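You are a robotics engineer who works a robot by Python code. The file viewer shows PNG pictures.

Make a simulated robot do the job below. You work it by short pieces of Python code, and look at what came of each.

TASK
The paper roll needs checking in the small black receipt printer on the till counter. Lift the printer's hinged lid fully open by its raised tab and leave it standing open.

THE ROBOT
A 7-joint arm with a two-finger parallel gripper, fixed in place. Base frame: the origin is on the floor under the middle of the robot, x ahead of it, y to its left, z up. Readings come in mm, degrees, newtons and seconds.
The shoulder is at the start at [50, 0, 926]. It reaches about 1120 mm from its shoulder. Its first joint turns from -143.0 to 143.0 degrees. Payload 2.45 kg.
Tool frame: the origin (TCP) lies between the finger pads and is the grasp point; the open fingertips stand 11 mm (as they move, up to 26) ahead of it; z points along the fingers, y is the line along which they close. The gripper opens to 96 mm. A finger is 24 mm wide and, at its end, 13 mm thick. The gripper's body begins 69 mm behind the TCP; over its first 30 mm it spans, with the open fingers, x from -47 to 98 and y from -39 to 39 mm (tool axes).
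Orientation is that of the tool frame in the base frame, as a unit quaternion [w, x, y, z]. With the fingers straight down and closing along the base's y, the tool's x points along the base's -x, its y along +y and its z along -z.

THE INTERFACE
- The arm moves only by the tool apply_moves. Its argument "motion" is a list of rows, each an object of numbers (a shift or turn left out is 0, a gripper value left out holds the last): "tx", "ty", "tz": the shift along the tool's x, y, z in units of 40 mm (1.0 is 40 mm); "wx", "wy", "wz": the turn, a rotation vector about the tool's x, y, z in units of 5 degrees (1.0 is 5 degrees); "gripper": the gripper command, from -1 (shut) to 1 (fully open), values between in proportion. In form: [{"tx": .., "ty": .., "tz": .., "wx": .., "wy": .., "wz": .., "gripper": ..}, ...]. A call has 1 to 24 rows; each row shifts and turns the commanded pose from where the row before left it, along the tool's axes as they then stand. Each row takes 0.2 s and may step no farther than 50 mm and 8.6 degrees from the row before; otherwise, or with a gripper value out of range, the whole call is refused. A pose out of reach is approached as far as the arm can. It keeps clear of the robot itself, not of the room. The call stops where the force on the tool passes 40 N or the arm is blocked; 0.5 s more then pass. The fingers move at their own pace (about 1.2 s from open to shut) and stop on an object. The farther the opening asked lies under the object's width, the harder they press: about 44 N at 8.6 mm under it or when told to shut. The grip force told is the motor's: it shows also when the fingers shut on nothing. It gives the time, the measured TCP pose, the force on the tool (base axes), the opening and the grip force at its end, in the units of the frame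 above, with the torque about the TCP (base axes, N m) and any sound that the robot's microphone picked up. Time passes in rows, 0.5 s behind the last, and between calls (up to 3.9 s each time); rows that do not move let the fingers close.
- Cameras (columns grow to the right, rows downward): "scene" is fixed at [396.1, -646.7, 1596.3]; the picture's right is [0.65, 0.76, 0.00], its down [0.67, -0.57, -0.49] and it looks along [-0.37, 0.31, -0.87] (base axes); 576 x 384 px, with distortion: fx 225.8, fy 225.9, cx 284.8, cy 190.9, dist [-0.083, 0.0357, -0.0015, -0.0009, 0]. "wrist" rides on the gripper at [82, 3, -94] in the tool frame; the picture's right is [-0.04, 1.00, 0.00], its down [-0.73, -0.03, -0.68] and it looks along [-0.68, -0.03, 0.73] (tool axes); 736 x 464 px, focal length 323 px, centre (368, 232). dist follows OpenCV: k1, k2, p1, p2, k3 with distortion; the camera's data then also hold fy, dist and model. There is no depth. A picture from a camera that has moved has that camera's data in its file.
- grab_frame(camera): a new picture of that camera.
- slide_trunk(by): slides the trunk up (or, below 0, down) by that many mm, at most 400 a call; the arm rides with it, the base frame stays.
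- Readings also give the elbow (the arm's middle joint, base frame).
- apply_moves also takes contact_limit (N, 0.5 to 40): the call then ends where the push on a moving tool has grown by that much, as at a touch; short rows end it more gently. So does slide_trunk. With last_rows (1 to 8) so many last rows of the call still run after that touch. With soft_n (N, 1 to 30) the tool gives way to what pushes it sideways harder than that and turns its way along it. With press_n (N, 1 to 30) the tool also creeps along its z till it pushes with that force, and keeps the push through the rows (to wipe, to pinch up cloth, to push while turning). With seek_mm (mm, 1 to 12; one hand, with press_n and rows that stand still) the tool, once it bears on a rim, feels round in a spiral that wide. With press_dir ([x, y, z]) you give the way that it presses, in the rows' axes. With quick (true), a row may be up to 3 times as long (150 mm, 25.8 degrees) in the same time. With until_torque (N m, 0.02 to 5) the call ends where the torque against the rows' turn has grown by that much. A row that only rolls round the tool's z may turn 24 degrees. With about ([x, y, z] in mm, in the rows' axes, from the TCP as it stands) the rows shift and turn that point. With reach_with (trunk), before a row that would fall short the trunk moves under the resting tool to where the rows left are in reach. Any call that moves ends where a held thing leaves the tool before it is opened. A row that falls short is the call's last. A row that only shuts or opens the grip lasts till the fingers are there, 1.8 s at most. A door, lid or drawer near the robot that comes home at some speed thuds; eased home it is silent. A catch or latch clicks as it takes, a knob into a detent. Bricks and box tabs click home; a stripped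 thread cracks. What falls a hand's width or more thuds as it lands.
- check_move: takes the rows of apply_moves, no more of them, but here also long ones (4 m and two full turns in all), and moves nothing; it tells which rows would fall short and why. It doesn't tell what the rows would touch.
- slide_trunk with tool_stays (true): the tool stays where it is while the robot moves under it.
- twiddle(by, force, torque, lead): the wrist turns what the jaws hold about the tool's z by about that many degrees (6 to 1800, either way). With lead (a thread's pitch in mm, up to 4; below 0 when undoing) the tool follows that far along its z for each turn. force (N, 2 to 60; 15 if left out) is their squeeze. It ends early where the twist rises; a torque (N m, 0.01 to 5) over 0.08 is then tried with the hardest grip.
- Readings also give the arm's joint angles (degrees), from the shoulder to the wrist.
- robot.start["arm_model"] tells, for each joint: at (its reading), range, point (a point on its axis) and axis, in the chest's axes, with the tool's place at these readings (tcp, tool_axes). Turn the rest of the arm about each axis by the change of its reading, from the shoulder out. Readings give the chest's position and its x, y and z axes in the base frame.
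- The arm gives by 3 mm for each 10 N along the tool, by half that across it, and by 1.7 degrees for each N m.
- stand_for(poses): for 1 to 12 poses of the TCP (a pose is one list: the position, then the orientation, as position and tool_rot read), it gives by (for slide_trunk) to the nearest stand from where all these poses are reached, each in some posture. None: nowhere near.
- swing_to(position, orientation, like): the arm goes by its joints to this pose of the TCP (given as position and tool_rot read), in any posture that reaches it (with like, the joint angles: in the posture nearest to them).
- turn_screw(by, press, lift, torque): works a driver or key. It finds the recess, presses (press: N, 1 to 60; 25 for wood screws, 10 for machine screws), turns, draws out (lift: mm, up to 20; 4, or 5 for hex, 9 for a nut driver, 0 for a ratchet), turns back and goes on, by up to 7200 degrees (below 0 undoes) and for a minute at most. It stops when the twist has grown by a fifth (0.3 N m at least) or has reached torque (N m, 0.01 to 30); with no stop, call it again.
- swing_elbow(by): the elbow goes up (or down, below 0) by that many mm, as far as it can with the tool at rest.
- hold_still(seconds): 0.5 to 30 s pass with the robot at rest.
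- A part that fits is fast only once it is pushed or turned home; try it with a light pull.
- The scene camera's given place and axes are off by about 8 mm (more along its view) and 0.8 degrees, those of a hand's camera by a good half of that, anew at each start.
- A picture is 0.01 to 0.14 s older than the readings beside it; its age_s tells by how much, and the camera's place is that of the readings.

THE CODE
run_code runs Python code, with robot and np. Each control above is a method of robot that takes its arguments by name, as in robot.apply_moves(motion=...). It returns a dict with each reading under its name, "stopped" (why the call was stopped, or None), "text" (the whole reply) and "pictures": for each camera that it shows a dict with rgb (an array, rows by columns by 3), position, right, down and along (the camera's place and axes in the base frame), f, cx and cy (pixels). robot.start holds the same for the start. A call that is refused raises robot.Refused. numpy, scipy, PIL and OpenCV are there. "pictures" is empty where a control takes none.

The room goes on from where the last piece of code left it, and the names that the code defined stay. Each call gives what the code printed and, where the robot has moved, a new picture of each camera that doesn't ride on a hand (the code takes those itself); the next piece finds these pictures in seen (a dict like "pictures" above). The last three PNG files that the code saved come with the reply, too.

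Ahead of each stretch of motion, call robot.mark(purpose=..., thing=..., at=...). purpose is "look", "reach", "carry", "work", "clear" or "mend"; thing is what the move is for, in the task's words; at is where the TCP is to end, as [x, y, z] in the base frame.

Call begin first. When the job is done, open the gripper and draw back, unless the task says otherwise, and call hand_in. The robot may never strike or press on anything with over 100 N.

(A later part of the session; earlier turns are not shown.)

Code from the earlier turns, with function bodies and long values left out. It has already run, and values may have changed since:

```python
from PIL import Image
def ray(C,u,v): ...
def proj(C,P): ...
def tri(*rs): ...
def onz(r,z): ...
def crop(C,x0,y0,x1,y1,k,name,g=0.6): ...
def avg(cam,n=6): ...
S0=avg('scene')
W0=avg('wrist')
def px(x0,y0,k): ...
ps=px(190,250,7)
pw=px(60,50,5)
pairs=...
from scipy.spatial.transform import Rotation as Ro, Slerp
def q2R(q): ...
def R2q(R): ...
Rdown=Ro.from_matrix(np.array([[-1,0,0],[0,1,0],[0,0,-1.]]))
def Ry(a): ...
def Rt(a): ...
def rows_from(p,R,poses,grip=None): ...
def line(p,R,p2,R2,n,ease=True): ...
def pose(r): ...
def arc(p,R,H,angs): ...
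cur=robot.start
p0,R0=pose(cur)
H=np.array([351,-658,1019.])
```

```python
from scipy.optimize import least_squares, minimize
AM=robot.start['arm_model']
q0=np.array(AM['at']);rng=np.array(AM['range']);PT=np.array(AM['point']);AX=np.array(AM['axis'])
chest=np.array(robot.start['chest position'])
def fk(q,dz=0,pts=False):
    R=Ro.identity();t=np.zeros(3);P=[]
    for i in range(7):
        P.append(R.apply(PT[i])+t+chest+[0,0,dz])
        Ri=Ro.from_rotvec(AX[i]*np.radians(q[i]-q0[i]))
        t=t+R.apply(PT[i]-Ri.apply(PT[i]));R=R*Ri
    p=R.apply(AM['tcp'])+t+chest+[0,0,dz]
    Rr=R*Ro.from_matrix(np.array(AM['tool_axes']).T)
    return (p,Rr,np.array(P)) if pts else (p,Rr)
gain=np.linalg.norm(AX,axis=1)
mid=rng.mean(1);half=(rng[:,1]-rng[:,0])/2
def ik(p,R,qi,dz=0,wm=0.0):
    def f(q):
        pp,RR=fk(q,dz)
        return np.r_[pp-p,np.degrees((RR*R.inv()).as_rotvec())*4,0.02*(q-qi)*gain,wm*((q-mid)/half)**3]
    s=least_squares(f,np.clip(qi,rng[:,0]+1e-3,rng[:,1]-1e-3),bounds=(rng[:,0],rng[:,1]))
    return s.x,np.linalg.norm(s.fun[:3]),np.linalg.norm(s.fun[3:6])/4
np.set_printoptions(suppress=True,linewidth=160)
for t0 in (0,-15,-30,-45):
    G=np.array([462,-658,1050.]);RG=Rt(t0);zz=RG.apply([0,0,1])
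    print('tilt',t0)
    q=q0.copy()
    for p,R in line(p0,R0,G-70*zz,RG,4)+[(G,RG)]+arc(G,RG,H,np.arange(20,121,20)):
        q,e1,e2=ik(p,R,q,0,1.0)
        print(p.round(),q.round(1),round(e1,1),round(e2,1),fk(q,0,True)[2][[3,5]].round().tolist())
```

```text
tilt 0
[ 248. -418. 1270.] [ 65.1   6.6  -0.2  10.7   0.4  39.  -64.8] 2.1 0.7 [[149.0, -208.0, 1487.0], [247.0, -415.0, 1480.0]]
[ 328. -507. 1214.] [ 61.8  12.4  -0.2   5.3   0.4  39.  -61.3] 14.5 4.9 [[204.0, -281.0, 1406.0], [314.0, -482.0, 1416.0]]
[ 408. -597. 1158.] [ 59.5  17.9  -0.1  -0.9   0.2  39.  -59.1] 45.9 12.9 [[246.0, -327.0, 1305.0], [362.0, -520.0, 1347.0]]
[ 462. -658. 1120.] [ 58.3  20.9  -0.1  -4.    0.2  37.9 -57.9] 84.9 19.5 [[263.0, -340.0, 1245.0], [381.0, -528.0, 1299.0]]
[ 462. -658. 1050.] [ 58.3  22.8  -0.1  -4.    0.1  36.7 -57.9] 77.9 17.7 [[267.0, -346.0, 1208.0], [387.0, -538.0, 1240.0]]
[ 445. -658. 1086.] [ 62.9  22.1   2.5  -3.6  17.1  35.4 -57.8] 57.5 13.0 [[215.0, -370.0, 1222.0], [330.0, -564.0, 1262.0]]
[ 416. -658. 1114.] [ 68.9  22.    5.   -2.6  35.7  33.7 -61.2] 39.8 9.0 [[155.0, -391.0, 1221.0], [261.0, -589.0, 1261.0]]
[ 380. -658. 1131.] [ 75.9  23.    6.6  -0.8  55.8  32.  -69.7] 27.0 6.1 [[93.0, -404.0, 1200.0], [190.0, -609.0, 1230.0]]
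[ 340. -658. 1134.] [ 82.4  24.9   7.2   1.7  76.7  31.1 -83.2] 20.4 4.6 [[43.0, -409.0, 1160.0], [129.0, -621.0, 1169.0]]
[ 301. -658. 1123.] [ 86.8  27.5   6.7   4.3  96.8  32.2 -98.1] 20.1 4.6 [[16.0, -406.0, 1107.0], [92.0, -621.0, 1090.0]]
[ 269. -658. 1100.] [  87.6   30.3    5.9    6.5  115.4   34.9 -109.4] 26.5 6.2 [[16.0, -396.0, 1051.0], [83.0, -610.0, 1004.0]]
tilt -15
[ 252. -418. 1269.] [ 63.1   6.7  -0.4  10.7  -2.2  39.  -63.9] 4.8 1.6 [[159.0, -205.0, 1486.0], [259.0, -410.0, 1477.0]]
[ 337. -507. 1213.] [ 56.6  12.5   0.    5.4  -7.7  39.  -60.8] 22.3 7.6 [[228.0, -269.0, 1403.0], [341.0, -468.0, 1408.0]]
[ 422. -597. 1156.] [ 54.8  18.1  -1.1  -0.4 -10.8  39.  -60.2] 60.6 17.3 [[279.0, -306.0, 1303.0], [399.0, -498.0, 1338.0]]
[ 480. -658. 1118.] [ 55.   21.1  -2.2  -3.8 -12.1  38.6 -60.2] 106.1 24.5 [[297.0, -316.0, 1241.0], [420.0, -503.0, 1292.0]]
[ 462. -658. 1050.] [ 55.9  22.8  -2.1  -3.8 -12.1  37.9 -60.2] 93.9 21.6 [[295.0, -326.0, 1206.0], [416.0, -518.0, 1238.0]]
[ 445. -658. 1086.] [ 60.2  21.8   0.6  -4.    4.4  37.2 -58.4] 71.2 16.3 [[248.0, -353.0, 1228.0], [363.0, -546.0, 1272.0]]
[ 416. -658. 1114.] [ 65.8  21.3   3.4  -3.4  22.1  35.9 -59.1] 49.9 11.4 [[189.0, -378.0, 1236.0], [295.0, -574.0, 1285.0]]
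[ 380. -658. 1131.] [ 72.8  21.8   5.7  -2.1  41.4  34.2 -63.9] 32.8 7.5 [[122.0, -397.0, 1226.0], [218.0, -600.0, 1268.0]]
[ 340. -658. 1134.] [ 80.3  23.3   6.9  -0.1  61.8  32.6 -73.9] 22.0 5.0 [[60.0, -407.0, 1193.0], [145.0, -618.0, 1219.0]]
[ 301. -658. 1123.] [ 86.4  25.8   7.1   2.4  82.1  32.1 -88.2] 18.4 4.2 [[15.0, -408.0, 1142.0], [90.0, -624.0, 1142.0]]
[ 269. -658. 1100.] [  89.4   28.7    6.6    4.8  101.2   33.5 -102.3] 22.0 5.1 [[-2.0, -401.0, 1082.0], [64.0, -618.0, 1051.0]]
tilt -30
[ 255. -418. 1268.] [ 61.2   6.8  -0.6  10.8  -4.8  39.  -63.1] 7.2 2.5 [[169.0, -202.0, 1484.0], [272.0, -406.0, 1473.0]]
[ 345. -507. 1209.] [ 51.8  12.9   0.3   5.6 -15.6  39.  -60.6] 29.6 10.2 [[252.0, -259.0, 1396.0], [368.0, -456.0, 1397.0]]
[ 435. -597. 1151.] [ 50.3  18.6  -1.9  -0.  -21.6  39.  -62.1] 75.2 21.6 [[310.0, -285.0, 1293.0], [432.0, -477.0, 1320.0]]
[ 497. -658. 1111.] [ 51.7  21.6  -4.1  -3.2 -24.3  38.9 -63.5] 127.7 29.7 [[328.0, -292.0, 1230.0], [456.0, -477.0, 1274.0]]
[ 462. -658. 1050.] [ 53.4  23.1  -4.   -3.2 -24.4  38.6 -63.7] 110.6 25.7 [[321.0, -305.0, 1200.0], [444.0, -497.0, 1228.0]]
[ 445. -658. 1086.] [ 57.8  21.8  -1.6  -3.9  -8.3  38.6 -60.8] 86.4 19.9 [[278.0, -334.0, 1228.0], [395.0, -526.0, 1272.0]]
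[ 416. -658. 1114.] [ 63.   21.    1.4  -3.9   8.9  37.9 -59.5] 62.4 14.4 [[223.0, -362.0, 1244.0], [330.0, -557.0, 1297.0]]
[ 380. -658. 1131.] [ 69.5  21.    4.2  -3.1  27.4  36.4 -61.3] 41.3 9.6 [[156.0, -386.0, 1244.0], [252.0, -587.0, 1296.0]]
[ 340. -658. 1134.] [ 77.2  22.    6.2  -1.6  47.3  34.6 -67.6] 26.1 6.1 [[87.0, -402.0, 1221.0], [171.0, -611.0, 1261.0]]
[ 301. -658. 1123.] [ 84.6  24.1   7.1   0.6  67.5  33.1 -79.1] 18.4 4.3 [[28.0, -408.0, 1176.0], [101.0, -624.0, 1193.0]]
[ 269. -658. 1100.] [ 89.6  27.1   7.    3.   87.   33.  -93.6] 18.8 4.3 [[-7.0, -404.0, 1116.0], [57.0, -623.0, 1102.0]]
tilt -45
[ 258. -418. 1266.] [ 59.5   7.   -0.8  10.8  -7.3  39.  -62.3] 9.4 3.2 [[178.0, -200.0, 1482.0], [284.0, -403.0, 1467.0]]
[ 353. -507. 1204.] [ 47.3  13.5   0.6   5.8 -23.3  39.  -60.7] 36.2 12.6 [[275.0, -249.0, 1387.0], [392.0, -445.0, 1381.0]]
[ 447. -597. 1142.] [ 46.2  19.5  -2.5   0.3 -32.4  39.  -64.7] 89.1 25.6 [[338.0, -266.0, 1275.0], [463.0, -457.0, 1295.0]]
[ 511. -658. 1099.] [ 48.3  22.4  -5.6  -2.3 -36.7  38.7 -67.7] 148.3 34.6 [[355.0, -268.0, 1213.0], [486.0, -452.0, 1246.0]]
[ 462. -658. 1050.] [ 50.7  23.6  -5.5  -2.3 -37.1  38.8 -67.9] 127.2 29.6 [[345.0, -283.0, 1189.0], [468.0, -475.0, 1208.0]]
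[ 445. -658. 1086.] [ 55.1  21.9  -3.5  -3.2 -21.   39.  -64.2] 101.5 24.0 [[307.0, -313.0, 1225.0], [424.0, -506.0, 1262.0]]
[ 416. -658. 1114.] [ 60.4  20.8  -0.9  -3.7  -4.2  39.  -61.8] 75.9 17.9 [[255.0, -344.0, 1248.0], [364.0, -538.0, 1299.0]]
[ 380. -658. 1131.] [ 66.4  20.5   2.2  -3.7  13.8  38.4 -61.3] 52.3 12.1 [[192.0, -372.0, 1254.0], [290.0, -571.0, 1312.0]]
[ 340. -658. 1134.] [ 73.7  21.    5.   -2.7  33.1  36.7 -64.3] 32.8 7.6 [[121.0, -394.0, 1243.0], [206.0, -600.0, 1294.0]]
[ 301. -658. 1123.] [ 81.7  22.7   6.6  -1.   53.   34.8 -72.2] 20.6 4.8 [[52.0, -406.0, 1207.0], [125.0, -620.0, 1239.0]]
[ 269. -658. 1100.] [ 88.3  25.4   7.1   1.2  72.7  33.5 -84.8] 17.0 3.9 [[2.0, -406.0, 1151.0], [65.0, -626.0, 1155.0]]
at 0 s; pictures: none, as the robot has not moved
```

```python
def Rb(b):
    b=np.radians(b); x=np.array([0,-np.cos(b),np.sin(b)]);z=np.array([0,-np.sin(b),-np.cos(b)])
    return Ro.from_matrix(np.stack([x,np.cross(z,x),z],1))
for b in (60,70,80):
    G=np.array([457,-648,1045.]);RG=Rb(b);zz=RG.apply([0,0,1])
    print('tilt',b, np.degrees((R0.inv()*RG).magnitude()))
    q=q0.copy()
    pre=G-50*zz+[0,0,35]
    poses=line(p0,R0,pre,RG,8)+[(G,RG)]+arc(G,RG,H,np.arange(10,121,10))
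    for p,R in poses:
        q,e1,e2=ik(p,R,q,0,1.0)
        print(p.round(),q.round(1),round(e1,1),round(e2,1),fk(q,0,True)[2][[3,5]].round().tolist())
    print(robot.check_move(motion=rows_from(p0,R0,poses))['text'])
```

```text
tilt 60 104.5287945577162
[ 216. -377. 1291.] [ 66.3   3.6  -2.   13.3  -1.1  37.9 -72.8] 0.0 0.0 [[138.0, -153.0, 1516.0], [229.0, -362.0, 1502.0]]
[ 247. -407. 1267.] [ 62.6   5.2  -4.   13.1  -4.7  35.6 -78.2] 0.0 0.0 [[176.0, -164.0, 1500.0], [277.0, -368.0, 1473.0]]
[ 285. -442. 1238.] [ 59.2   7.1  -6.3  12.7  -9.1  32.8 -84.1] 0.0 0.0 [[219.0, -175.0, 1475.0], [326.0, -373.0, 1433.0]]
[ 325. -481. 1206.] [ 56.9   9.3  -8.6  12.3 -14.3  29.6 -89.8] 0.0 0.0 [[261.0, -185.0, 1442.0], [372.0, -378.0, 1385.0]]
[ 366. -519. 1175.] [ 55.9  11.7 -10.9  11.7 -20.4  26.3 -94.7] 0.0 0.0 [[297.0, -196.0, 1402.0], [408.0, -385.0, 1333.0]]
[ 404. -554. 1146.] [ 56.1  14.1 -12.8  10.9 -27.3  23.4 -98.8] 0.0 0.0 [[324.0, -209.0, 1358.0], [433.0, -396.0, 1283.0]]
[ 435. -584. 1122.] [  56.6   16.4  -14.     9.8  -34.6   21.2 -102.4] 0.0 0.0 [[339.0, -222.0, 1316.0], [448.0, -409.0, 1241.0]]
[ 457. -605. 1105.] [  56.9   18.2  -14.2    8.8  -40.6   19.8 -105.8] 0.0 0.0 [[347.0, -234.0, 1283.0], [457.0, -421.0, 1211.0]]
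[ 457. -648. 1045.] [  56.2   22.5  -10.7    4.5  -45.    20.5 -112.8] 0.0 0.0 [[345.0, -273.0, 1207.0], [457.0, -465.0, 1151.0]]
[ 451. -648. 1063.] [  59.1   20.6  -12.     7.2  -42.2   17.1 -101.4] 0.0 0.0 [[334.0, -273.0, 1243.0], [432.0, -465.0, 1167.0]]
[ 442. -648. 1080.] [ 62.4  19.1 -13.6   9.3 -40.6  13.8 -90.1] 0.0 0.0 [[323.0, -271.0, 1268.0], [405.0, -465.0, 1179.0]]
[ 430. -648. 1095.] [ 67.9  17.8 -16.8  10.9 -39.5  10.6 -77.3] 0.0 0.0 [[311.0, -268.0, 1282.0], [377.0, -465.0, 1186.0]]
[ 415. -648. 1107.] [ 77.5  16.5 -23.1  11.5 -36.2   7.9 -63.6] 0.0 0.0 [[296.0, -263.0, 1282.0], [347.0, -465.0, 1188.0]]
[ 399. -648. 1117.] [ 90.4  14.7 -31.1  10.6 -27.9   6.1 -52.5] 0.0 0.0 [[273.0, -257.0, 1269.0], [318.0, -465.0, 1185.0]]
[ 381. -648. 1124.] [102.4  12.2 -36.    8.6  -6.6   4.9 -56.8] 1.5 1.1 [[239.0, -261.0, 1268.0], [288.0, -467.0, 1181.0]]
[ 363. -648. 1127.] [ 96.   13.6 -27.4  12.2  12.2  -0.8 -80.7] 0.0 0.0 [[229.0, -287.0, 1303.0], [263.0, -465.0, 1164.0]]
[ 344. -648. 1128.] [ 92.7  14.8 -24.   14.1   7.5  -5.  -73.5] 0.0 0.0 [[225.0, -301.0, 1305.0], [240.0, -465.0, 1146.0]]
[ 325. -648. 1125.] [ 91.3  15.9 -21.3  15.2   5.8  -8.6 -68.1] 0.0 0.0 [[215.0, -317.0, 1300.0], [219.0, -465.0, 1125.0]]
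[ 307. -648. 1119.] [ 90.8  17.1 -19.1  15.8   5.3 -11.8 -63. ] 0.0 0.0 [[203.0, -333.0, 1288.0], [203.0, -465.0, 1100.0]]
[ 290. -648. 1110.] [ 90.5  18.4 -17.3  16.1   5.3 -14.6 -57.8] 0.0 0.0 [[192.0, -349.0, 1271.0], [191.0, -465.0, 1073.0]]
[ 275. -648. 1098.] [ 90.2  19.8 -15.6  16.    5.9 -17.  -52.5] 0.0 0.0 [[181.0, -363.0, 1250.0], [184.0, -465.0, 1045.0]]
every row is in reach
tilt 70 109.2645245289351
[ 216. -377. 1290.] [ 66.2   3.6  -2.3  13.5  -1.4  37.6 -72.3] 0.0 0.0 [[140.0, -151.0, 1517.0], [232.0, -360.0, 1501.0]]
[ 247. -406. 1265.] [ 62.3   5.   -4.7  13.5  -5.4  35.  -76.8] 0.0 0.0 [[181.0, -158.0, 1500.0], [281.0, -361.0, 1469.0]]
[ 285. -441. 1235.] [ 58.8   6.9  -7.6  13.5 -10.2  31.7 -81.2] 0.0 0.0 [[228.0, -164.0, 1475.0], [334.0, -361.0, 1425.0]]
[ 325. -479. 1203.] [ 56.7   9.2 -10.9  13.4 -16.2  28.  -84.4] 0.0 0.0 [[275.0, -170.0, 1438.0], [380.0, -362.0, 1370.0]]
[ 366. -516. 1170.] [ 56.2  11.7 -14.2  13.2 -23.7  24.4 -85.8] 0.0 0.0 [[314.0, -177.0, 1392.0], [415.0, -366.0, 1310.0]]
[ 404. -551. 1140.] [ 57.3  14.3 -17.3  12.7 -33.6  21.5 -85.2] 0.0 0.0 [[342.0, -187.0, 1340.0], [438.0, -375.0, 1252.0]]
[ 435. -580. 1115.] [ 59.   16.9 -19.4  12.  -45.2  19.4 -83.4] 0.0 0.0 [[356.0, -200.0, 1291.0], [451.0, -389.0, 1203.0]]
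[ 457. -601. 1097.] [ 60.4  18.9 -20.2  11.4 -55.8  18.2 -81.8] 0.0 0.0 [[360.0, -212.0, 1253.0], [457.0, -402.0, 1169.0]]
[ 457. -648. 1045.] [ 58.5  23.2 -14.8   7.4 -63.2  18.6 -89.7] 0.0 0.0 [[355.0, -257.0, 1188.0], [457.0, -449.0, 1117.0]]
[ 451. -648. 1063.] [ 63.4  21.6 -18.1   9.1 -61.7  16.7 -75.8] 0.0 0.0 [[345.0, -255.0, 1211.0], [438.0, -449.0, 1134.0]]
[ 442. -648. 1080.] [ 69.   20.2 -21.9  10.5 -60.9  14.7 -61.2] 0.0 0.0 [[334.0, -251.0, 1226.0], [417.0, -449.0, 1148.0]]
[ 430. -648. 1095.] [ 75.8  18.9 -26.5  11.5 -61.   12.8 -45.2] 0.0 0.0 [[321.0, -245.0, 1232.0], [394.0, -449.0, 1157.0]]
[ 415. -648. 1107.] [ 84.1  17.5 -32.   11.8 -61.5  11.2 -28.1] 0.0 0.0 [[304.0, -240.0, 1228.0], [369.0, -449.0, 1162.0]]
[ 399. -648. 1117.] [ 89.7  16.7 -36.   13.6 -75.8   9.6   2.3] 2.8 0.9 [[292.0, -235.0, 1218.0], [348.0, -451.0, 1166.0]]
[ 381. -648. 1124.] [ 91.7  16.  -36.   12.5 -67.3   9.2   2.3] 12.9 4.2 [[284.0, -241.0, 1225.0], [336.0, -458.0, 1177.0]]
[ 363. -648. 1127.] [ 94.5  15.  -36.   11.2 -54.5   8.4  -1.7] 21.9 7.7 [[272.0, -248.0, 1237.0], [318.0, -467.0, 1187.0]]
[ 344. -648. 1128.] [  88.    15.5  -18.7   15.1   29.8   -5.8 -102.4] 0.0 0.0 [[215.0, -315.0, 1317.0], [272.0, -449.0, 1140.0]]
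[ 325. -648. 1125.] [ 87.8  16.  -18.   15.8  23.8  -8.2 -88.2] 0.0 0.0 [[212.0, -321.0, 1310.0], [253.0, -449.0, 1125.0]]
[ 307. -648. 1119.] [ 87.8  16.8 -17.1  16.3  20.3 -10.7 -77.2] 0.0 0.0 [[206.0, -331.0, 1300.0], [236.0, -449.0, 1106.0]]
[ 290. -648. 1110.] [ 87.8  17.7 -16.   16.7  18.4 -13.  -68. ] 0.0 0.0 [[198.0, -343.0, 1286.0], [222.0, -449.0, 1085.0]]
[ 275. -648. 1098.] [ 87.8  18.9 -14.9  16.8  17.5 -15.1 -59.8] 0.0 0.0 [[190.0, -355.0, 1269.0], [213.0, -449.0, 1062.0]]
every row is in reach
tilt 80 114.46648494006934
[ 216. -377. 1290.] [ 66.    3.5  -2.6  13.6  -1.7  37.4 -71.8] 0.0 0.0 [[142.0, -148.0, 1517.0], [234.0, -357.0, 1499.0]]
[ 247. -406. 1263.] [ 62.    4.9  -5.5  13.8  -6.   34.4 -75.3] 0.0 0.0 [[187.0, -152.0, 1500.0], [286.0, -355.0, 1465.0]]
[ 285. -440. 1232.] [ 58.5   6.8  -9.1  14.1 -11.3  30.7 -77.9] 0.0 0.0 [[238.0, -154.0, 1472.0], [341.0, -351.0, 1416.0]]
[ 325. -478. 1198.] [ 56.6   9.2 -13.3  14.3 -18.   26.8 -78.5] 0.0 0.0 [[289.0, -156.0, 1430.0], [388.0, -348.0, 1353.0]]
[ 366. -515. 1165.] [ 56.7  12.  -17.7  14.3 -27.6  23.2 -76. ] 0.0 0.0 [[331.0, -160.0, 1374.0], [422.0, -350.0, 1285.0]]
[ 404. -550. 1133.] [ 58.5  15.  -21.5  14.1 -41.4  20.7 -70.3] 0.0 0.0 [[357.0, -169.0, 1312.0], [443.0, -360.0, 1219.0]]
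[ 435. -578. 1107.] [ 61.3  18.  -24.   13.8 -58.1  19.5 -63.5] 0.0 0.0 [[366.0, -185.0, 1256.0], [453.0, -375.0, 1163.0]]
[ 457. -599. 1089.] [ 63.4  20.3 -24.6  13.6 -73.2  19.1 -58.5] 0.0 0.0 [[365.0, -201.0, 1216.0], [457.0, -390.0, 1125.0]]
[ 457. -648. 1045.] [ 60.4  24.4 -17.4   9.9 -83.7  19.2 -66.1] 0.0 0.0 [[358.0, -249.0, 1160.0], [457.0, -440.0, 1082.0]]
[ 451. -648. 1063.] [ 65.1  23.1 -20.7  11.  -82.   18.4 -53.3] 0.0 0.0 [[350.0, -247.0, 1178.0], [444.0, -440.0, 1099.0]]
[ 442. -648. 1080.] [ 69.5  21.8 -23.8  12.1 -81.2  17.4 -39.4] 0.0 0.0 [[341.0, -243.0, 1193.0], [429.0, -440.0, 1114.0]]
[ 430. -648. 1095.] [ 74.   20.6 -26.9  13.3 -81.8  16.3 -23.5] 0.0 0.0 [[332.0, -239.0, 1203.0], [411.0, -440.0, 1126.0]]
[ 415. -648. 1107.] [ 78.5  19.5 -30.1  14.6 -84.3  15.2  -5.4] 0.0 0.0 [[322.0, -234.0, 1209.0], [392.0, -440.0, 1135.0]]
[ 399. -648. 1117.] [ 83.3  18.3 -33.5  16.1 -89.4  14.4  15.8] 0.0 0.0 [[312.0, -230.0, 1210.0], [371.0, -440.0, 1140.0]]
[ 381. -648. 1124.] [  87.1   17.3  -36.    18.6 -100.7   14.1   44. ] 0.0 0.0 [[303.0, -226.0, 1210.0], [350.0, -440.0, 1142.0]]
[ 363. -648. 1127.] [  84.2   16.8  -33.    23.8 -122.7   16.6   79.3] 0.0 0.0 [[306.0, -231.0, 1231.0], [328.0, -440.0, 1140.0]]
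[ 344. -648. 1128.] [  80.3   17.   -28.6   26.8 -132.8   20.    97.1] 0.0 0.0 [[308.0, -243.0, 1251.0], [308.0, -440.0, 1134.0]]
[ 325. -648. 1125.] [  78.8   17.3  -26.    28.5 -137.    22.6  109.6] 0.0 0.0 [[304.0, -255.0, 1259.0], [288.0, -440.0, 1125.0]]
[ 307. -648. 1119.] [  78.7   17.7  -24.6   29.4 -138.7   24.7  120.8] 0.0 0.0 [[299.0, -265.0, 1258.0], [271.0, -440.0, 1112.0]]
[ 290. -648. 1110.] [  79.1   18.3  -23.8   30.  -138.9   26.5  131.4] 0.0 0.0 [[294.0, -275.0, 1251.0], [256.0, -440.0, 1097.0]]
[ 275. -648. 1098.] [  79.7   19.   -23.4   30.2 -138.1   28.   141.4] 0.0 0.0 [[290.0, -284.0, 1240.0], [244.0, -440.0, 1079.0]]
every row is in reach
at 0 s; pictures: scene
```

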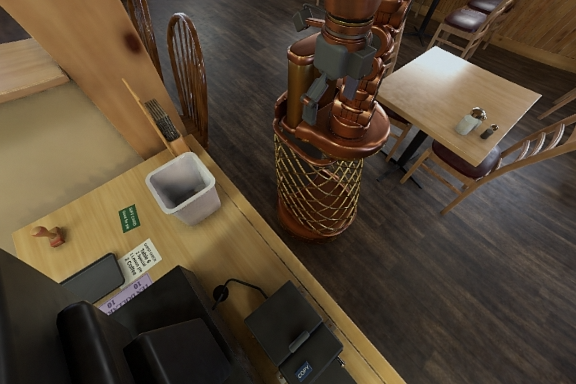

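```python
def jac(q,dz=0):
    p,R=fk(q,dz);J=np.zeros((6,7))
    for i in range(7):
        d=q.copy();d[i]+=0.01;p2,R2=fk(d,dz)
        J[:,i]=np.r_[p2-p,np.degrees((R2*R.inv()).as_rotvec())*4]/0.01
    return p,R,J
def track(q,poses,wt,dz=0):
    out=[]
    for pt,Rt_ in poses:
        for it in range(3):
            p,R,J=jac(q,dz);e=np.r_[pt-p,np.degrees((Rt_*R.inv()).as_rotvec())*4]
            Jw=J/wt; q=np.clip(q+(Jw.T@np.linalg.solve(Jw@Jw.T+0.01*np.eye(6),e))/wt,rng[:,0],rng[:,1])
        out.append(np.r_[q,np.linalg.norm(fk(q,dz)[0]-pt)])
    return np.array(out)
for b in (55,65,75,82):
  for wt in (np.ones(7),gain):
    G=np.array([457,-648,1043.]);RG=Rb(b);zz=RG.apply([0,0,1]);pre=G-70*zz+[0,0,15]
    poses=line(p0,R0,pre,RG,20)+line(pre,RG,G,RG,4)+arc(G,RG,H,np.arange(5,116,5))
    o=track(q0.copy(),poses,wt)
    print(b,wt.round());print(o[23::3].round(0))
```

```text
55 [1. 1. 1. 1. 1. 1. 1.]
[[  68.   24.  -17.   -2.  -35.   26. -126.    0.]
 [  89.   23.  -27.   -4.  -22.   26. -117.    0.]
 [  99.   26.  -30.  -10.  -20.   28. -116.    0.]
 [ 102.   29.  -29.  -15.  -17.   29. -117.    0.]
 [ 104.   31.  -28.  -17.  -11.   29. -115.   31.]
 [ 109.   34.  -29.  -17.   -5.   28. -112.   98.]
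 [ 118.   37.  -31.  -17.    3.   24. -109.  104.]
 [ 125.   37.  -31.  -17.   12.   20. -106.   26.]]
55 [1. 3. 2. 4. 1. 3. 1.]
[[  59.   23.  -11.    2.  -36.   23. -123.    0.]
 [  67.   19.  -15.    6.  -27.   18. -109.    0.]
 [  72.   17.  -16.    9.  -18.   12. -100.    0.]
 [  75.   16.  -14.   12.   -5.    6. -103.    0.]
 [  48.   16.   10.   14.  -34.    0.  -94.    0.]
 [  50.   16.   12.   16.  -37.   -5.  -83.    0.]
 [  51.   17.   14.   16.  -38.   -9.  -74.    0.]
 [  51.   18.   16.   16.  -38.  -14.  -63.    0.]]
65 [1. 1. 1. 1. 1. 1. 1.]
[[  74.   24.  -23.    1.  -46.   23. -111.    0.]
 [  89.   22.  -31.   -0.  -35.   22. -100.    0.]
 [ 104.   22.  -36.   -4.  -28.   23.  -93.   16.]
 [ 113.   26.  -36.  -10.  -31.   24.  -96.   75.]
 [ 113.   30.  -36.  -14.  -31.   24. -101.   33.]
 [ 114.   33.  -36.  -17.  -26.   24. -102.    7.]
 [ 118.   36.  -36.  -17.  -20.   22. -100.   54.]
 [ 123.   37.  -36.  -17.  -12.   19.  -97.   29.]]
65 [1. 3. 2. 4. 1. 3. 1.]
[[  63.   23.  -17.    5.  -50.   20. -103.    0.]
 [  71.   20.  -22.    7.  -44.   17.  -86.    0.]
 [  80.   18.  -27.    9.  -39.   13.  -68.    0.]
 [  92.   15.  -34.    9.  -36.   10.  -47.    0.]
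 [ 132.    2.  -36.    6.  -25.    6.   14.  453.]
 [  23.   37.   26.  -11.  164.   -7. -172.   86.]
 [-141.   37.  -36.  -17.   -6.  -39. -172.  838.]
 [-141.   37.  -36.  -17. -164.  -39. -172.  820.]]
75 [1. 1. 1. 1. 1. 1. 1.]
[[ 75.  25. -25.   2. -63.  22. -96.   0.]
 [ 88.  24. -32.   0. -55.  22. -89.   0.]
 [ 99.  25. -36.  -4. -51.  23. -87.  12.]
 [104.  28. -36.  -9. -52.  23. -91.  37.]
 [105.  31. -36. -13. -50.  23. -93.  13.]
 [106.  33. -36. -16. -46.  22. -92.   0.]
 [108.  36. -35. -17. -41.  21. -88.  38.]
 [112.  37. -36. -17. -36.  19. -83.  52.]]
75 [1. 3. 2. 4. 1. 3. 1.]
[[  67.   24.  -21.    6.  -67.   20.  -85.    0.]
 [  77.   22.  -27.    7.  -61.   18.  -69.    0.]
 [  86.   19.  -33.    7.  -55.   16.  -52.    0.]
 [  96.   17.  -36.    8.  -51.   14.  -31.   56.]
 [ 118.    7.  -36.   11.  -49.    9.   31.  400.]
 [-141.  -23.  -27.  -15.  164.  -16. -128.  207.]
 [-141.  -24.  -23.   -7.  164.   -7. -100.  145.]
 [-141.  -24.  -23.   -8.  164.  -10.  -79.  130.]]
82 [1. 1. 1. 1. 1. 1. 1.]
[[ 74.  26. -25.   4. -77.  21. -83.   0.]
 [ 85.  26. -31.   2. -70.  22. -77.   0.]
 [ 95.  26. -36.  -2. -66.  22. -75.   0.]
 [100.  28. -36.  -6. -65.  22. -77.  25.]
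 [101.  31. -36. -11. -64.  22. -79.  13.]
 [102.  33. -36. -14. -60.  21. -78.   0.]
 [102.  35. -35. -17. -56.  21. -75.   0.]
 [104.  36. -34. -17. -51.  20. -70.  40.]]
82 [1. 3. 2. 4. 1. 3. 1.]
[[ 69.  25. -23.   7. -80.  21. -74.   0.]
 [ 78.  24. -29.   7. -73.  20. -61.   0.]
 [ 87.  21. -34.   7. -66.  19. -47.   0.]
 [ 96.  19. -36.   7. -60.  18. -28.  68.]
 [100.  15. -36.  11. -64.  15.  11. 152.]
 [141.  -7. -36.  16. -27.   2. 119. 676.]
 [122.  31. -32.  -3. 111.  -9. 153.   2.]
 [125.  34. -32.  -5. 109.  -7. 161.   0.]]
at 0 s; pictures: none, as the robot has not moved
```

```python
def ik3(p,R,qi,dz,q3=0):
    def f(q):
        pp,RR=fk(q,dz)
        return np.r_[pp-p,np.degrees((RR*R.inv()).as_rotvec())*4,0.005*(q-qi)*gain,0.2*(q[2]-q3)]
    s=least_squares(f,np.clip(qi,rng[:,0]+1e-3,rng[:,1]-1e-3),bounds=(rng[:,0],rng[:,1]))
    return s.x,np.linalg.norm(s.fun[:6])
for b,dz in ((55,0),(65,0),(75,0),(85,0),(55,-200),(65,-200),(75,-200),(85,-200)):
    G=np.array([457,-648,1043.]);RG=Rb(b);zz=RG.apply([0,0,1]);pre=G-70*zz+[0,0,15]
    poses=line(p0+[0,0,dz],R0,pre,RG,6)+[(G,RG)]+arc(G,RG,H,np.arange(10,111,10))
    q=q0.copy();o=[]
    for p,R in poses:
        q,e=ik3(p,R,q,dz);o.append(np.r_[q,e])
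    o=np.array(o)[6:]
    print(b,dz,'err',o[:,7].max().round(1));print(o[:,[3,4,5,6]].T.round(0))
```

```text
55 0 err 0.2
[[   2.    6.    9.   11.   13.   13.   15.   16.   16.   17.   17.   17.]
 [ -42.  -40.  -39.  -38.  -48.   -7.  -26.  -26.  -25.  -23.  -21.  -18.]
 [  22.   18.   14.   10.    6.    4.   -0.   -4.   -7.  -11.  -14.  -16.]
 [-127. -117. -108. -100.  -80. -116.  -90.  -82.  -76.  -70.  -64.  -58.]]
65 0 err 1.7
[[   6.   10.   14.   23.   26.   28.   28.   28.   29.   30.   31.   31.]
 [ -62.  -68.  -87. -133. -151. -162. -164. -164. -164. -164. -164. -164.]
 [  18.   15.   12.   14.   16.   19.   20.   21.   24.   27.   30.   33.]
 [-104.  -86.  -53.    7.   30.   47.   79.  101.  112.  118.  124.  129.]]
75 0 err 0.1
[[  11.   15.   19.   22.   25.   27.   28.   29.   30.   31.   32.   32.]
 [ -92. -104. -118. -130. -139. -147. -153. -158. -162. -164. -164. -164.]
 [  17.   16.   17.   18.   19.   21.   23.   25.   27.   29.   31.   32.]
 [ -68.  -43.  -16.    6.   24.   40.   54.   67.   78.   91.  104.  115.]]
85 0 err 0.0
[[  15.   17.   19.   21.   23.   24.   26.   27.   28.   29.   30.   31.]
 [-114. -118. -122. -126. -130. -134. -138. -142. -145. -147. -150. -151.]
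 [  20.   20.   21.   21.   22.   23.   24.   25.   26.   28.   29.   30.]
 [ -42.  -27.  -11.    4.   19.   33.   47.   60.   73.   85.   97.  109.]]
55 -200 err 18.9
[[  -3.   -3.   -4.  -10.  -13.  -16.  -17.  -17.  -17.  -17.  -17.  -17.]
 [ -32.  -26.  -22.  -15.   -8.   -0.    8.   16.   25.   33.   41.   47.]
 [  30.   29.   29.   33.   35.   35.   35.   33.   31.   29.   27.   24.]
 [-145. -141. -139. -139. -132. -124. -122. -120. -115. -109. -102.  -93.]]
65 -200 err 2.9
[[  -2.    1.    4.    6.    8.   10.   11.   13.   13.   15.   16.   17.]
 [ -41.  -40.  -38.  -35.  -32.  -30.  -29.  -36.   -6.  -12.  -11.   -9.]
 [  27.   24.   21.   18.   15.   12.    9.    6.    3.   -0.   -3.   -6.]
 [-141. -133. -122. -113. -105.  -97.  -88.  -70.  -93.  -78.  -70.  -63.]]
75 -200 err 11.5
[[   4.    6.    7.    9.   11.   15.   15.   13.   12.   10.   10.   17.]
 [ -60.  -60.  -60.  -62.  -67.  -86.  -73.  -52.  -36.  -24.  -10.   19.]
 [  20.   19.   17.   15.   14.   12.    9.    8.    7.    7.    6.   -5.]
 [-121. -110.  -99.  -86.  -69.  -37.  -20.  -20.  -14.   -3.   -4.  -89.]]
85 -200 err 0.0
[[  10.   10.   11.   13.   15.   18.   20.   22.   24.   26.   28.   29.]
 [ -88.  -88.  -90.  -93.  -99. -108. -117. -125. -132. -138. -143. -147.]
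 [  18.   17.   17.   16.   16.   16.   16.   17.   18.   19.   20.   22.]
 [ -86.  -77.  -65.  -50.  -32.  -12.   10.   29.   47.   64.   79.   93.]]
at 0 s; pictures: none, as the robot has not moved
```

```python
RG=Rb(83);zz=RG.apply([0,0,1]);G=np.array([457,-646,1043.])
pre=np.array([457,-550,1072.])
poses=line(p0,R0,pre,RG,20)
print(robot.check_move(motion=rows_from(p0,R0,line(p0,R0,pre,RG,10)+[(G,RG)]+arc(G,RG,H,np.arange(10,121,10))))['text'])
rows=rows_from(p0,R0,poses,np.linspace(1,-0.05,21)[1:])
c=robot.check_move(motion=rows)['text'];print(c)
if 'every row is in reach' in c:
    robot.mark(purpose='reach',thing="the raised tab of the printer's lid",at=G.tolist())
    cur=robot.apply_moves(motion=rows);print(cur['text'])
    W1=avg('wrist');Image.fromarray(W1['rgb']).resize((1472,928),Image.LANCZOS).save('w1.png')
```

```text
every row is in reach
every row is in reach
time: 4.5
position: [457.8, -549.5, 1072.7]
tool_rot: [0.469, 0.53, -0.529, 0.468]
wrist_force: [0.3, 1.2, 0.5]
ft_torque: [-0.03, -0.01, 0.01]
width: 45.3
gripper_force: 0.0
joint angles: [61.5, 11.1, -36.6, 23.1, -58.0, 12.0, -37.9]
elbow: [383.7, -113.5, 1221.4]
joints allow a turn about the tool's z of: [210.0, -140.0]
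trunk travel left (down, up): [-586.0, 54.0]
chest position: [0.4, -0.1, 1010.8]
chest axes: [[1.0, 0.0, 0.0], [0.0, 1.0, -0.0001], [0.0, 0.0001, 1.0]]
at 4 s; pictures: scene, w1.png
```

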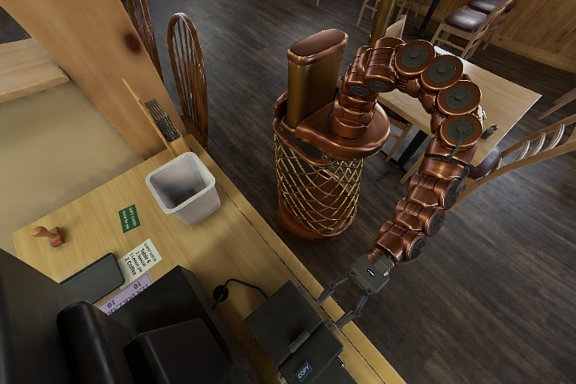

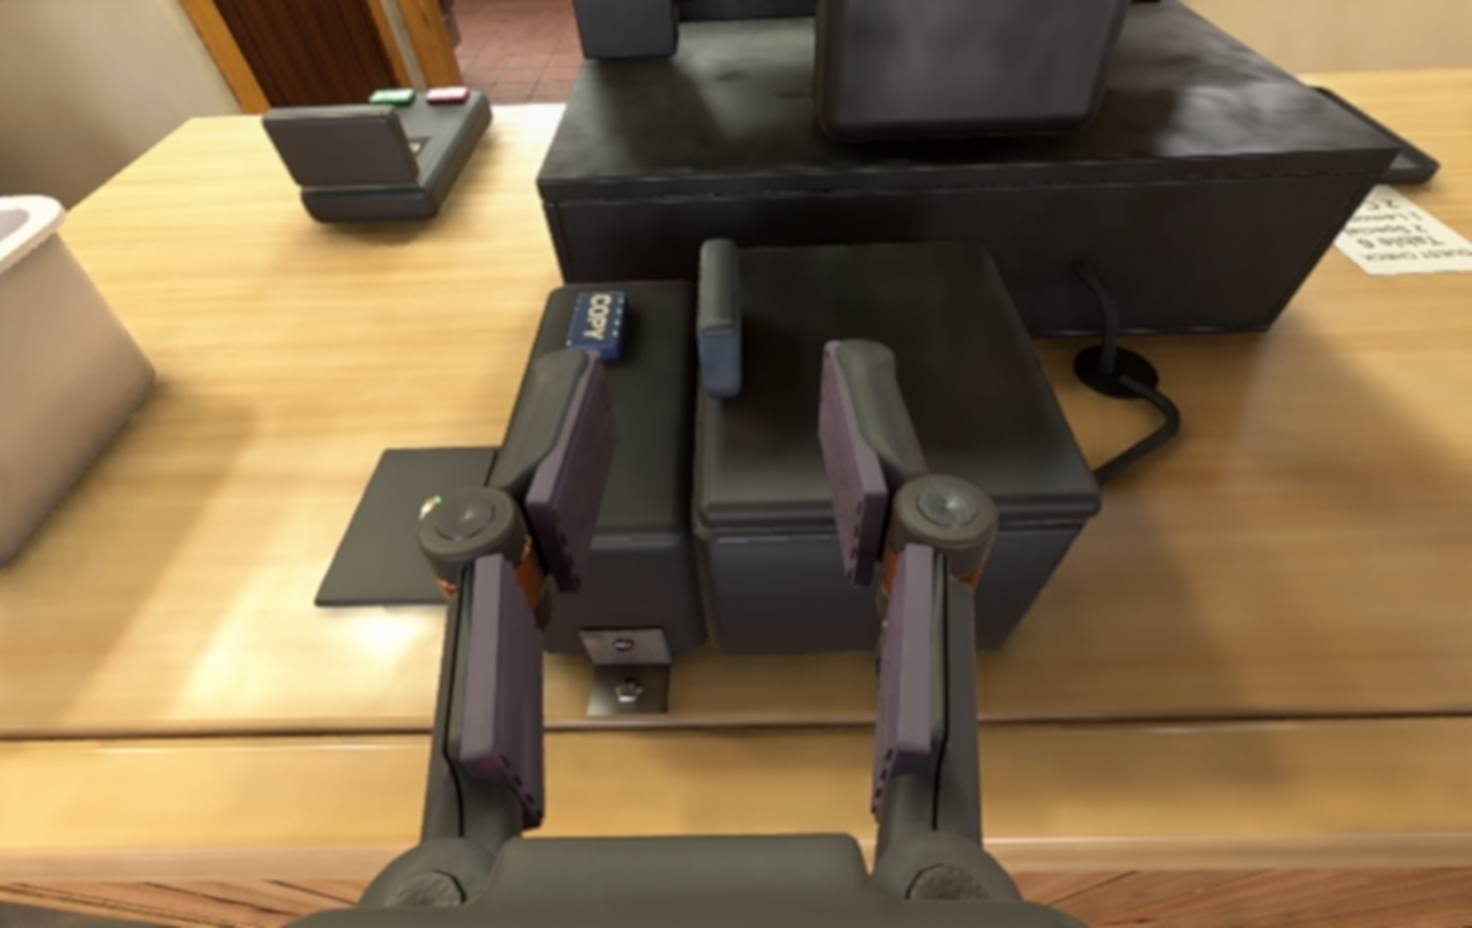

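```python
crop(W1,330,105,570,335,5,'w1c.png',0.5)
S1=avg('scene');crop(S1,230,220,420,384,7,'s1c.png')
print({k:v for k,v in W1.items() if k!='rgb'})
```

```text
{'position': array([ 456.1, -465.6, 1165.9]), 'right': array([-0.9993,  0.0048, -0.0378]), 'down': array([ 0.0282,  0.7618, -0.6472]), 'along': array([ 0.0256, -0.6478, -0.7614]), 'f': 322.8, 'cx': 368.0, 'cy': 232.0, 'age_s': 0.032}
at 4 s; pictures: w1c.png, s1c.png
```

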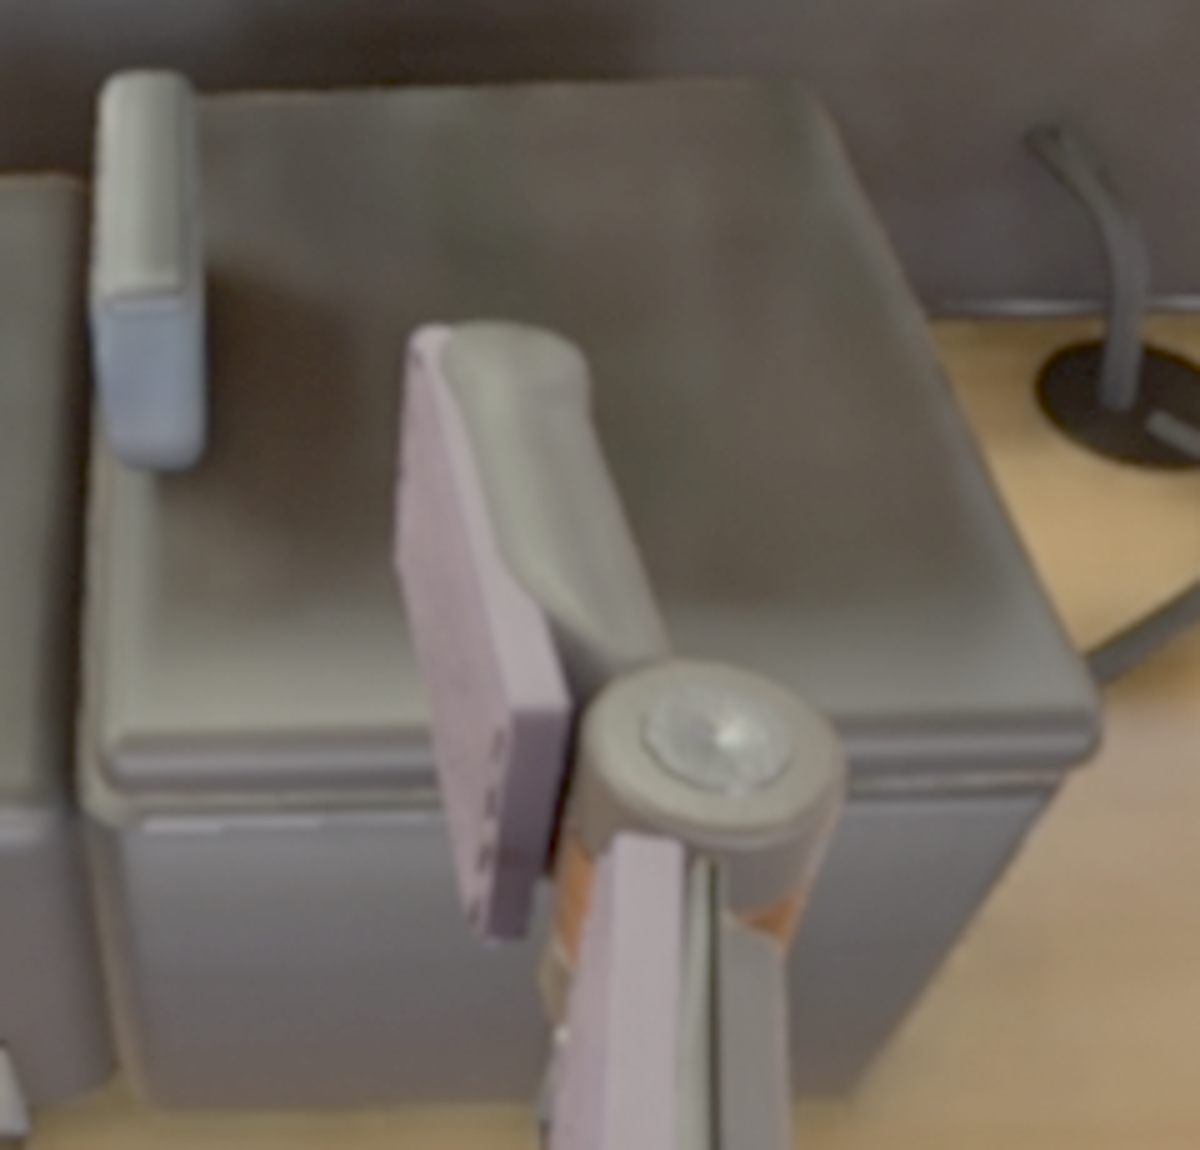

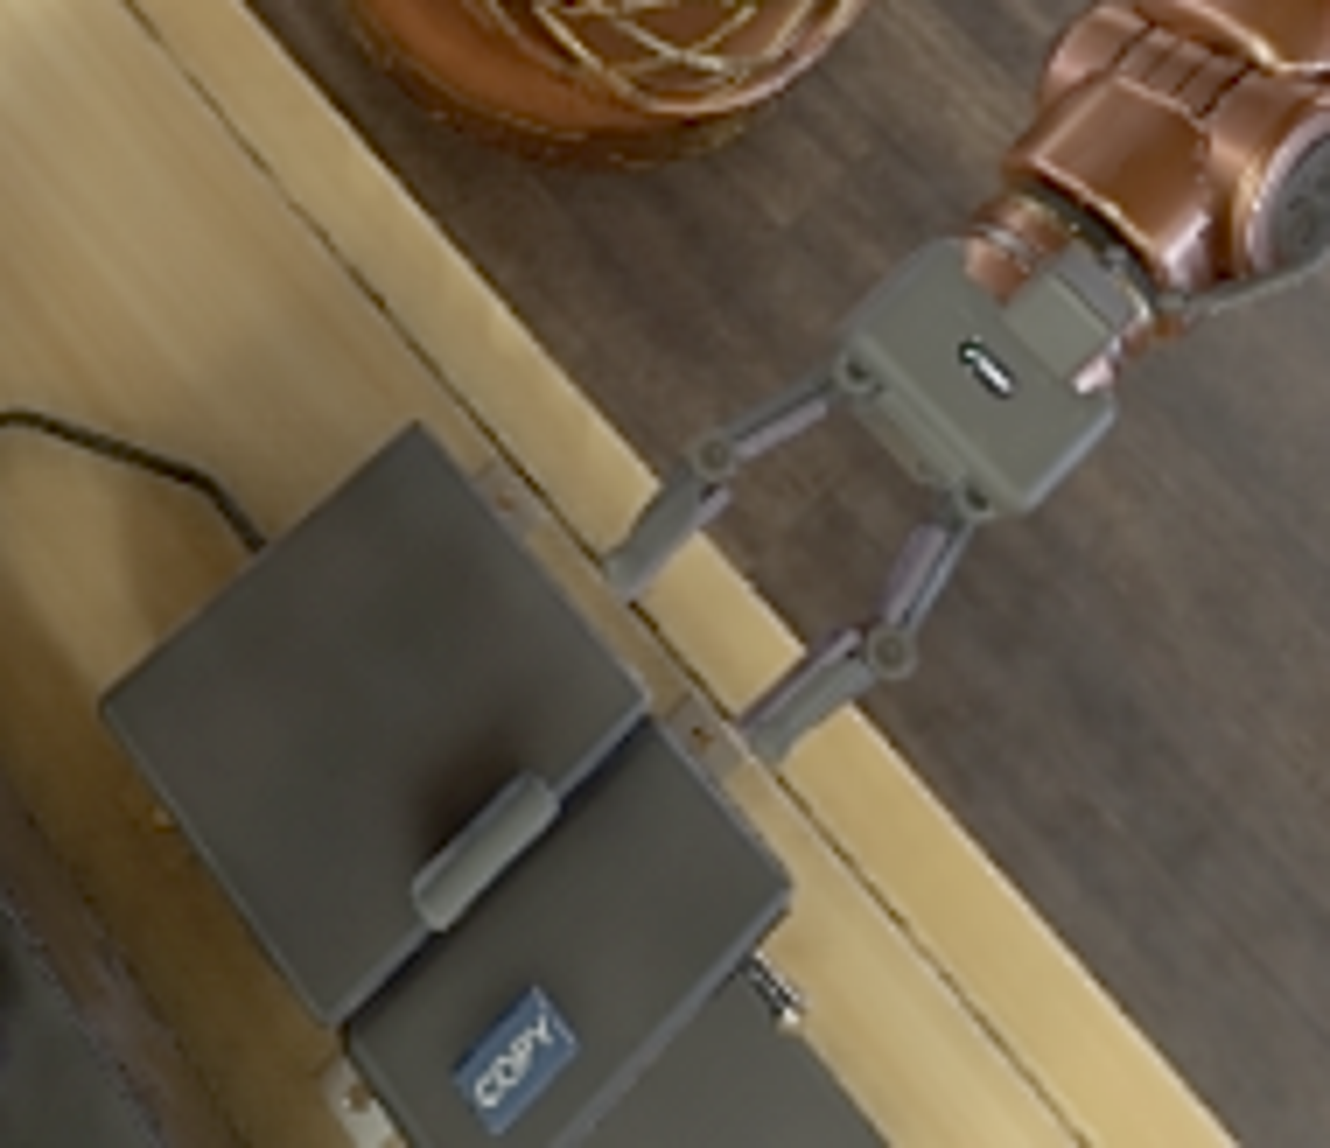

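```python
p1=px(330,105,5);h2=px(0,0,2);h3=px(0,0,3);s1=px(230,220,7)
obs={'BL':{'S':ps(378,494),'A':pw(254,660),'B':p1(812,82)},
'BR':{'S':ps(698,210),'A':pw(742,641),'B':p1(1100,722)},
'FR':{'S':ps(932,490),'B':p1(106,750)},
'FL':{'S':ps(610,818),'A':pw(452,957)},
'grom':{'S':ps(216,302),'A':pw(165,167),'B':p1(1120,403)},
'scr2':{'S':ps(982,527),'A':pw(1008,835),'B':h2(628,689)},
'scr1':{'S':ps(786,291),'A':pw(918,588)},
'tabN':{'S':ps(829,579),'B':p1(148,302)},
'tabF':{'S':ps(705,705),'B':p1(148,72)},
'till1':{'A':pw(410,1125),'B':h2(538,180)},
'till2':{'S':h3(533,797),'B':h2(1400,150)},
'till3':{'S':h3(580,815),'B':h2(1270,328)},
'plate':{'A':pw(1000,1078),'B':h2(315,603)},
'copy':{'S':ps(795,850),'B':h2(597,318)},
'chk':{'S':h3(487,776),'B':h2(1368,274)}}
fo={'f1':{'S':s1(715,455),'B':h2(947,503)},'f2':{'S':s1(890,652),'B':h2(465,515)}}
pB,RB=pose(cur)
def adj(C,d):
    C=dict(C);M=np.stack([C['right'],C['down'],C['along']],1)
    C['position']=C['position']+M@d[:3];M=M@Ro.from_rotvec(np.radians(d[3:6])).as_matrix()
    C['right'],C['down'],C['along']=M.T;return C
cams0={'S':S0,'A':W0,'B':W1};names=list(obs)
X0=np.array([tri(*[ray(cams0[c],*uv) for c,uv in obs[n].items()])[0] for n in names])
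def res(v):
    cams={'S':adj(S0,v[:6]),'A':adj(W0,v[6:12]),'B':adj(W1,v[6:12])}
    r=[v[:6]/[5,5,8,.5,.5,.5],v[6:12]/[2.7,2.7,4,.3,.3,.3],[(v[12]-12)/2]]
    X=v[15:].reshape(-1,3)
    for n,P in zip(names,X):
        for c,uv in obs[n].items(): r.append((proj(cams[c],P)[0]-uv)/0.6)
    for n,sg in (('f1',1),('f2',-1)):
        P=pB+RB.apply(v[12:15]*[1,sg,1])
        for c,uv in fo[n].items(): r.append((proj(cams[c],P)[0]-uv)/(0.5 if c=='S' else 1))
    return np.concatenate(r)
sol=least_squares(res,np.r_[np.zeros(12),12,33,-20,X0.ravel()],loss='soft_l1')
print(sol.cost,sol.x[:15].round(2))
cov=np.linalg.inv(sol.jac.T@sol.jac);sd=np.sqrt(np.diag(cov))
for n,P,P0,s_ in zip(names,sol.x[15:].reshape(-1,3),X0,sd[15:].reshape(-1,3)): print(n,P.round(1),P0,s_.round(1))
dS,dW=sol.x[:6],sol.x[6:12]
B=adj(W1,dW);X=dict(zip(names,sol.x[15:].reshape(-1,3)))
def ony(r,y): o,d=r; return (o+d*(y-o[1])/d[1]).round(1)
yN=X['tabN'][1]
print('tab foot',ony(ray(B,*p1(158,470)),yN),'sides',ony(ray(B,*p1(95,340)),yN-2),ony(ray(B,*p1(203,340)),yN-2))
yS=X['BR'][1]
for a in [(1100,725),(1075,768),(1050,795),(900,718),(900,772),(900,797),(130,785),(130,820),(20,815)]: print(a,ony(ray(B,*p1(*a)),yS))
```

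```text
11.962259385601591 [  5.03  -1.95   9.14  -0.09   0.64  -0.23   4.81  -2.31   1.52   0.11   0.48  -0.13  13.31  35.8  -25.79]
BL [ 350.4 -712.9 1018.6] [ 350.8 -727.1 1013. ] [1.2 2.5 2.2]
BR [ 352.  -578.4 1018. ] [ 351.3 -587.2 1011.8] [1.1 2.1 1.8]
FR [ 464.7 -578.3 1017.8] [ 468.7 -588.1  999.6] [0.5 2.4 2.7]
FL [ 464.9 -712.4 1022.4] [ 463.1 -723.7 1026.4] [1.3 2.7 2.5]
grom [ 251.2 -737.1  922.7] [ 247.6 -750.6  914.4] [1.3 3.1 2.9]
scr2 [ 498.7 -562.6  926.6] [ 502.3 -571.   920.8] [1.1 2.2 3.2]
scr1 [ 389.  -563.3  930.2] [ 386.4 -574.   935. ] [1.6 2.3 3.3]
tabN [ 458.7 -621.4 1047.5] [ 461.7 -633.1 1035.3] [0.5 2.3 1.9]
tabF [ 459.  -670.5 1048.5] [ 461.9 -683.7 1038. ] [0.7 2.5 1.8]
till1 [ 546.  -767.2 1025. ] [ 564.7 -798.3 1009.7] [1.8 3.9 2.1]
till2 [ 149.3 -767.  1025.8] [ 136.7 -785.7 1012.9] [2.8 3.7 2.9]
till3 [ 152.  -763.5  927.9] [ 136.6 -783.7  906.5] [3.  4.  3.6]
plate [ 631.8 -599.8  930.8] [ 666.6 -622.   900.2] [7.4 5.6 8.9]
copy [ 508.7 -676.6 1012.6] [ 514.3 -689.4 1000.4] [1.  2.5 1.8]
chk [  60.8 -817.2  924.8] [  40.  -840.3  903.4] [3.9 4.8 4.1]
tab foot [ 458.7 -621.4 1020.4] sides [ 465.5 -623.4 1040.5] [ 452.4 -623.4 1040. ]
(1100, 725) [ 352.  -578.4 1017.7]
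(1075, 768) [ 351.6 -578.4 1009.4]
(1050, 795) [ 352.5 -578.4 1003.9]
(900, 718) [ 375.1 -578.4 1019.9]
(900, 772) [ 371.9 -578.4 1009.4]
(900, 797) [ 370.4 -578.4 1004.2]
(130, 785) [ 462.3 -578.4 1010.6]
(130, 820) [ 462.7 -578.4 1003.3]
(20, 815) [ 475.9 -578.4 1004.9]
at 4 s; pictures: none, as the robot has not moved
```

```python
G=np.array([458.8,-638,1040.]);H=np.array([354,-646,1011.])
p,R=pose(cur)
poses=line(p,R,G,RG,8)
c=robot.check_move(motion=rows_from(p,R,poses+arc(G,RG,H,np.arange(7.5,121,7.5))))['text'];print(c)
if 'every row is in reach' in c:
    robot.mark(purpose='reach',thing="the raised tab of the printer's lid",at=G.tolist())
    cur=robot.apply_moves(motion=rows_from(p,R,poses,np.linspace(-0.05,-0.25,9)[1:]));print(cur['text'])
    W2=avg('wrist');Image.fromarray((255*(W2['rgb']/255)**0.6).astype(np.uint8)).resize((1472,928),Image.LANCZOS).save('w2.png')
    S2=avg('scene');crop(S2,230,220,420,384,7,'s2c.png')
    print({n:(proj(adj(W2,dW),X[n])[0]*2+.5).round() for n in ('tabN','tabF','BL','BR','FR','copy')})
```

```text
every row is in reach
time: 6.6
position: [456.8, -639.1, 1040.6]
tool_rot: [-0.468, -0.528, 0.529, -0.471]
wrist_force: [-0.4, 0.0, -0.1]
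ft_torque: [-0.01, -0.01, 0.02]
width: 36.2
gripper_force: 0.0
joint angles: [69.1, 15.8, -29.1, 20.1, -81.7, 15.0, -33.6]
elbow: [376.1, -223.5, 1210.5]
joints allow a turn about the tool's z of: [210.0, -140.0]
trunk travel left (down, up): [-586.0, 54.0]
chest position: [-0.2, -0.4, 1011.6]
chest axes: [[1.0, 0.0002, 0.0], [-0.0002, 1.0, 0.0], [0.0, 0.0, 1.0]]
{'tabN': array([696., 518.]), 'tabF': array([702., 328.]), 'BL': array([1093.,  308.]), 'BR': array([1402.,  844.]), 'FR': array([664., 855.]), 'copy': array([525., 431.])}
at 7 s; pictures: scene, w2.png, s2c.png
```

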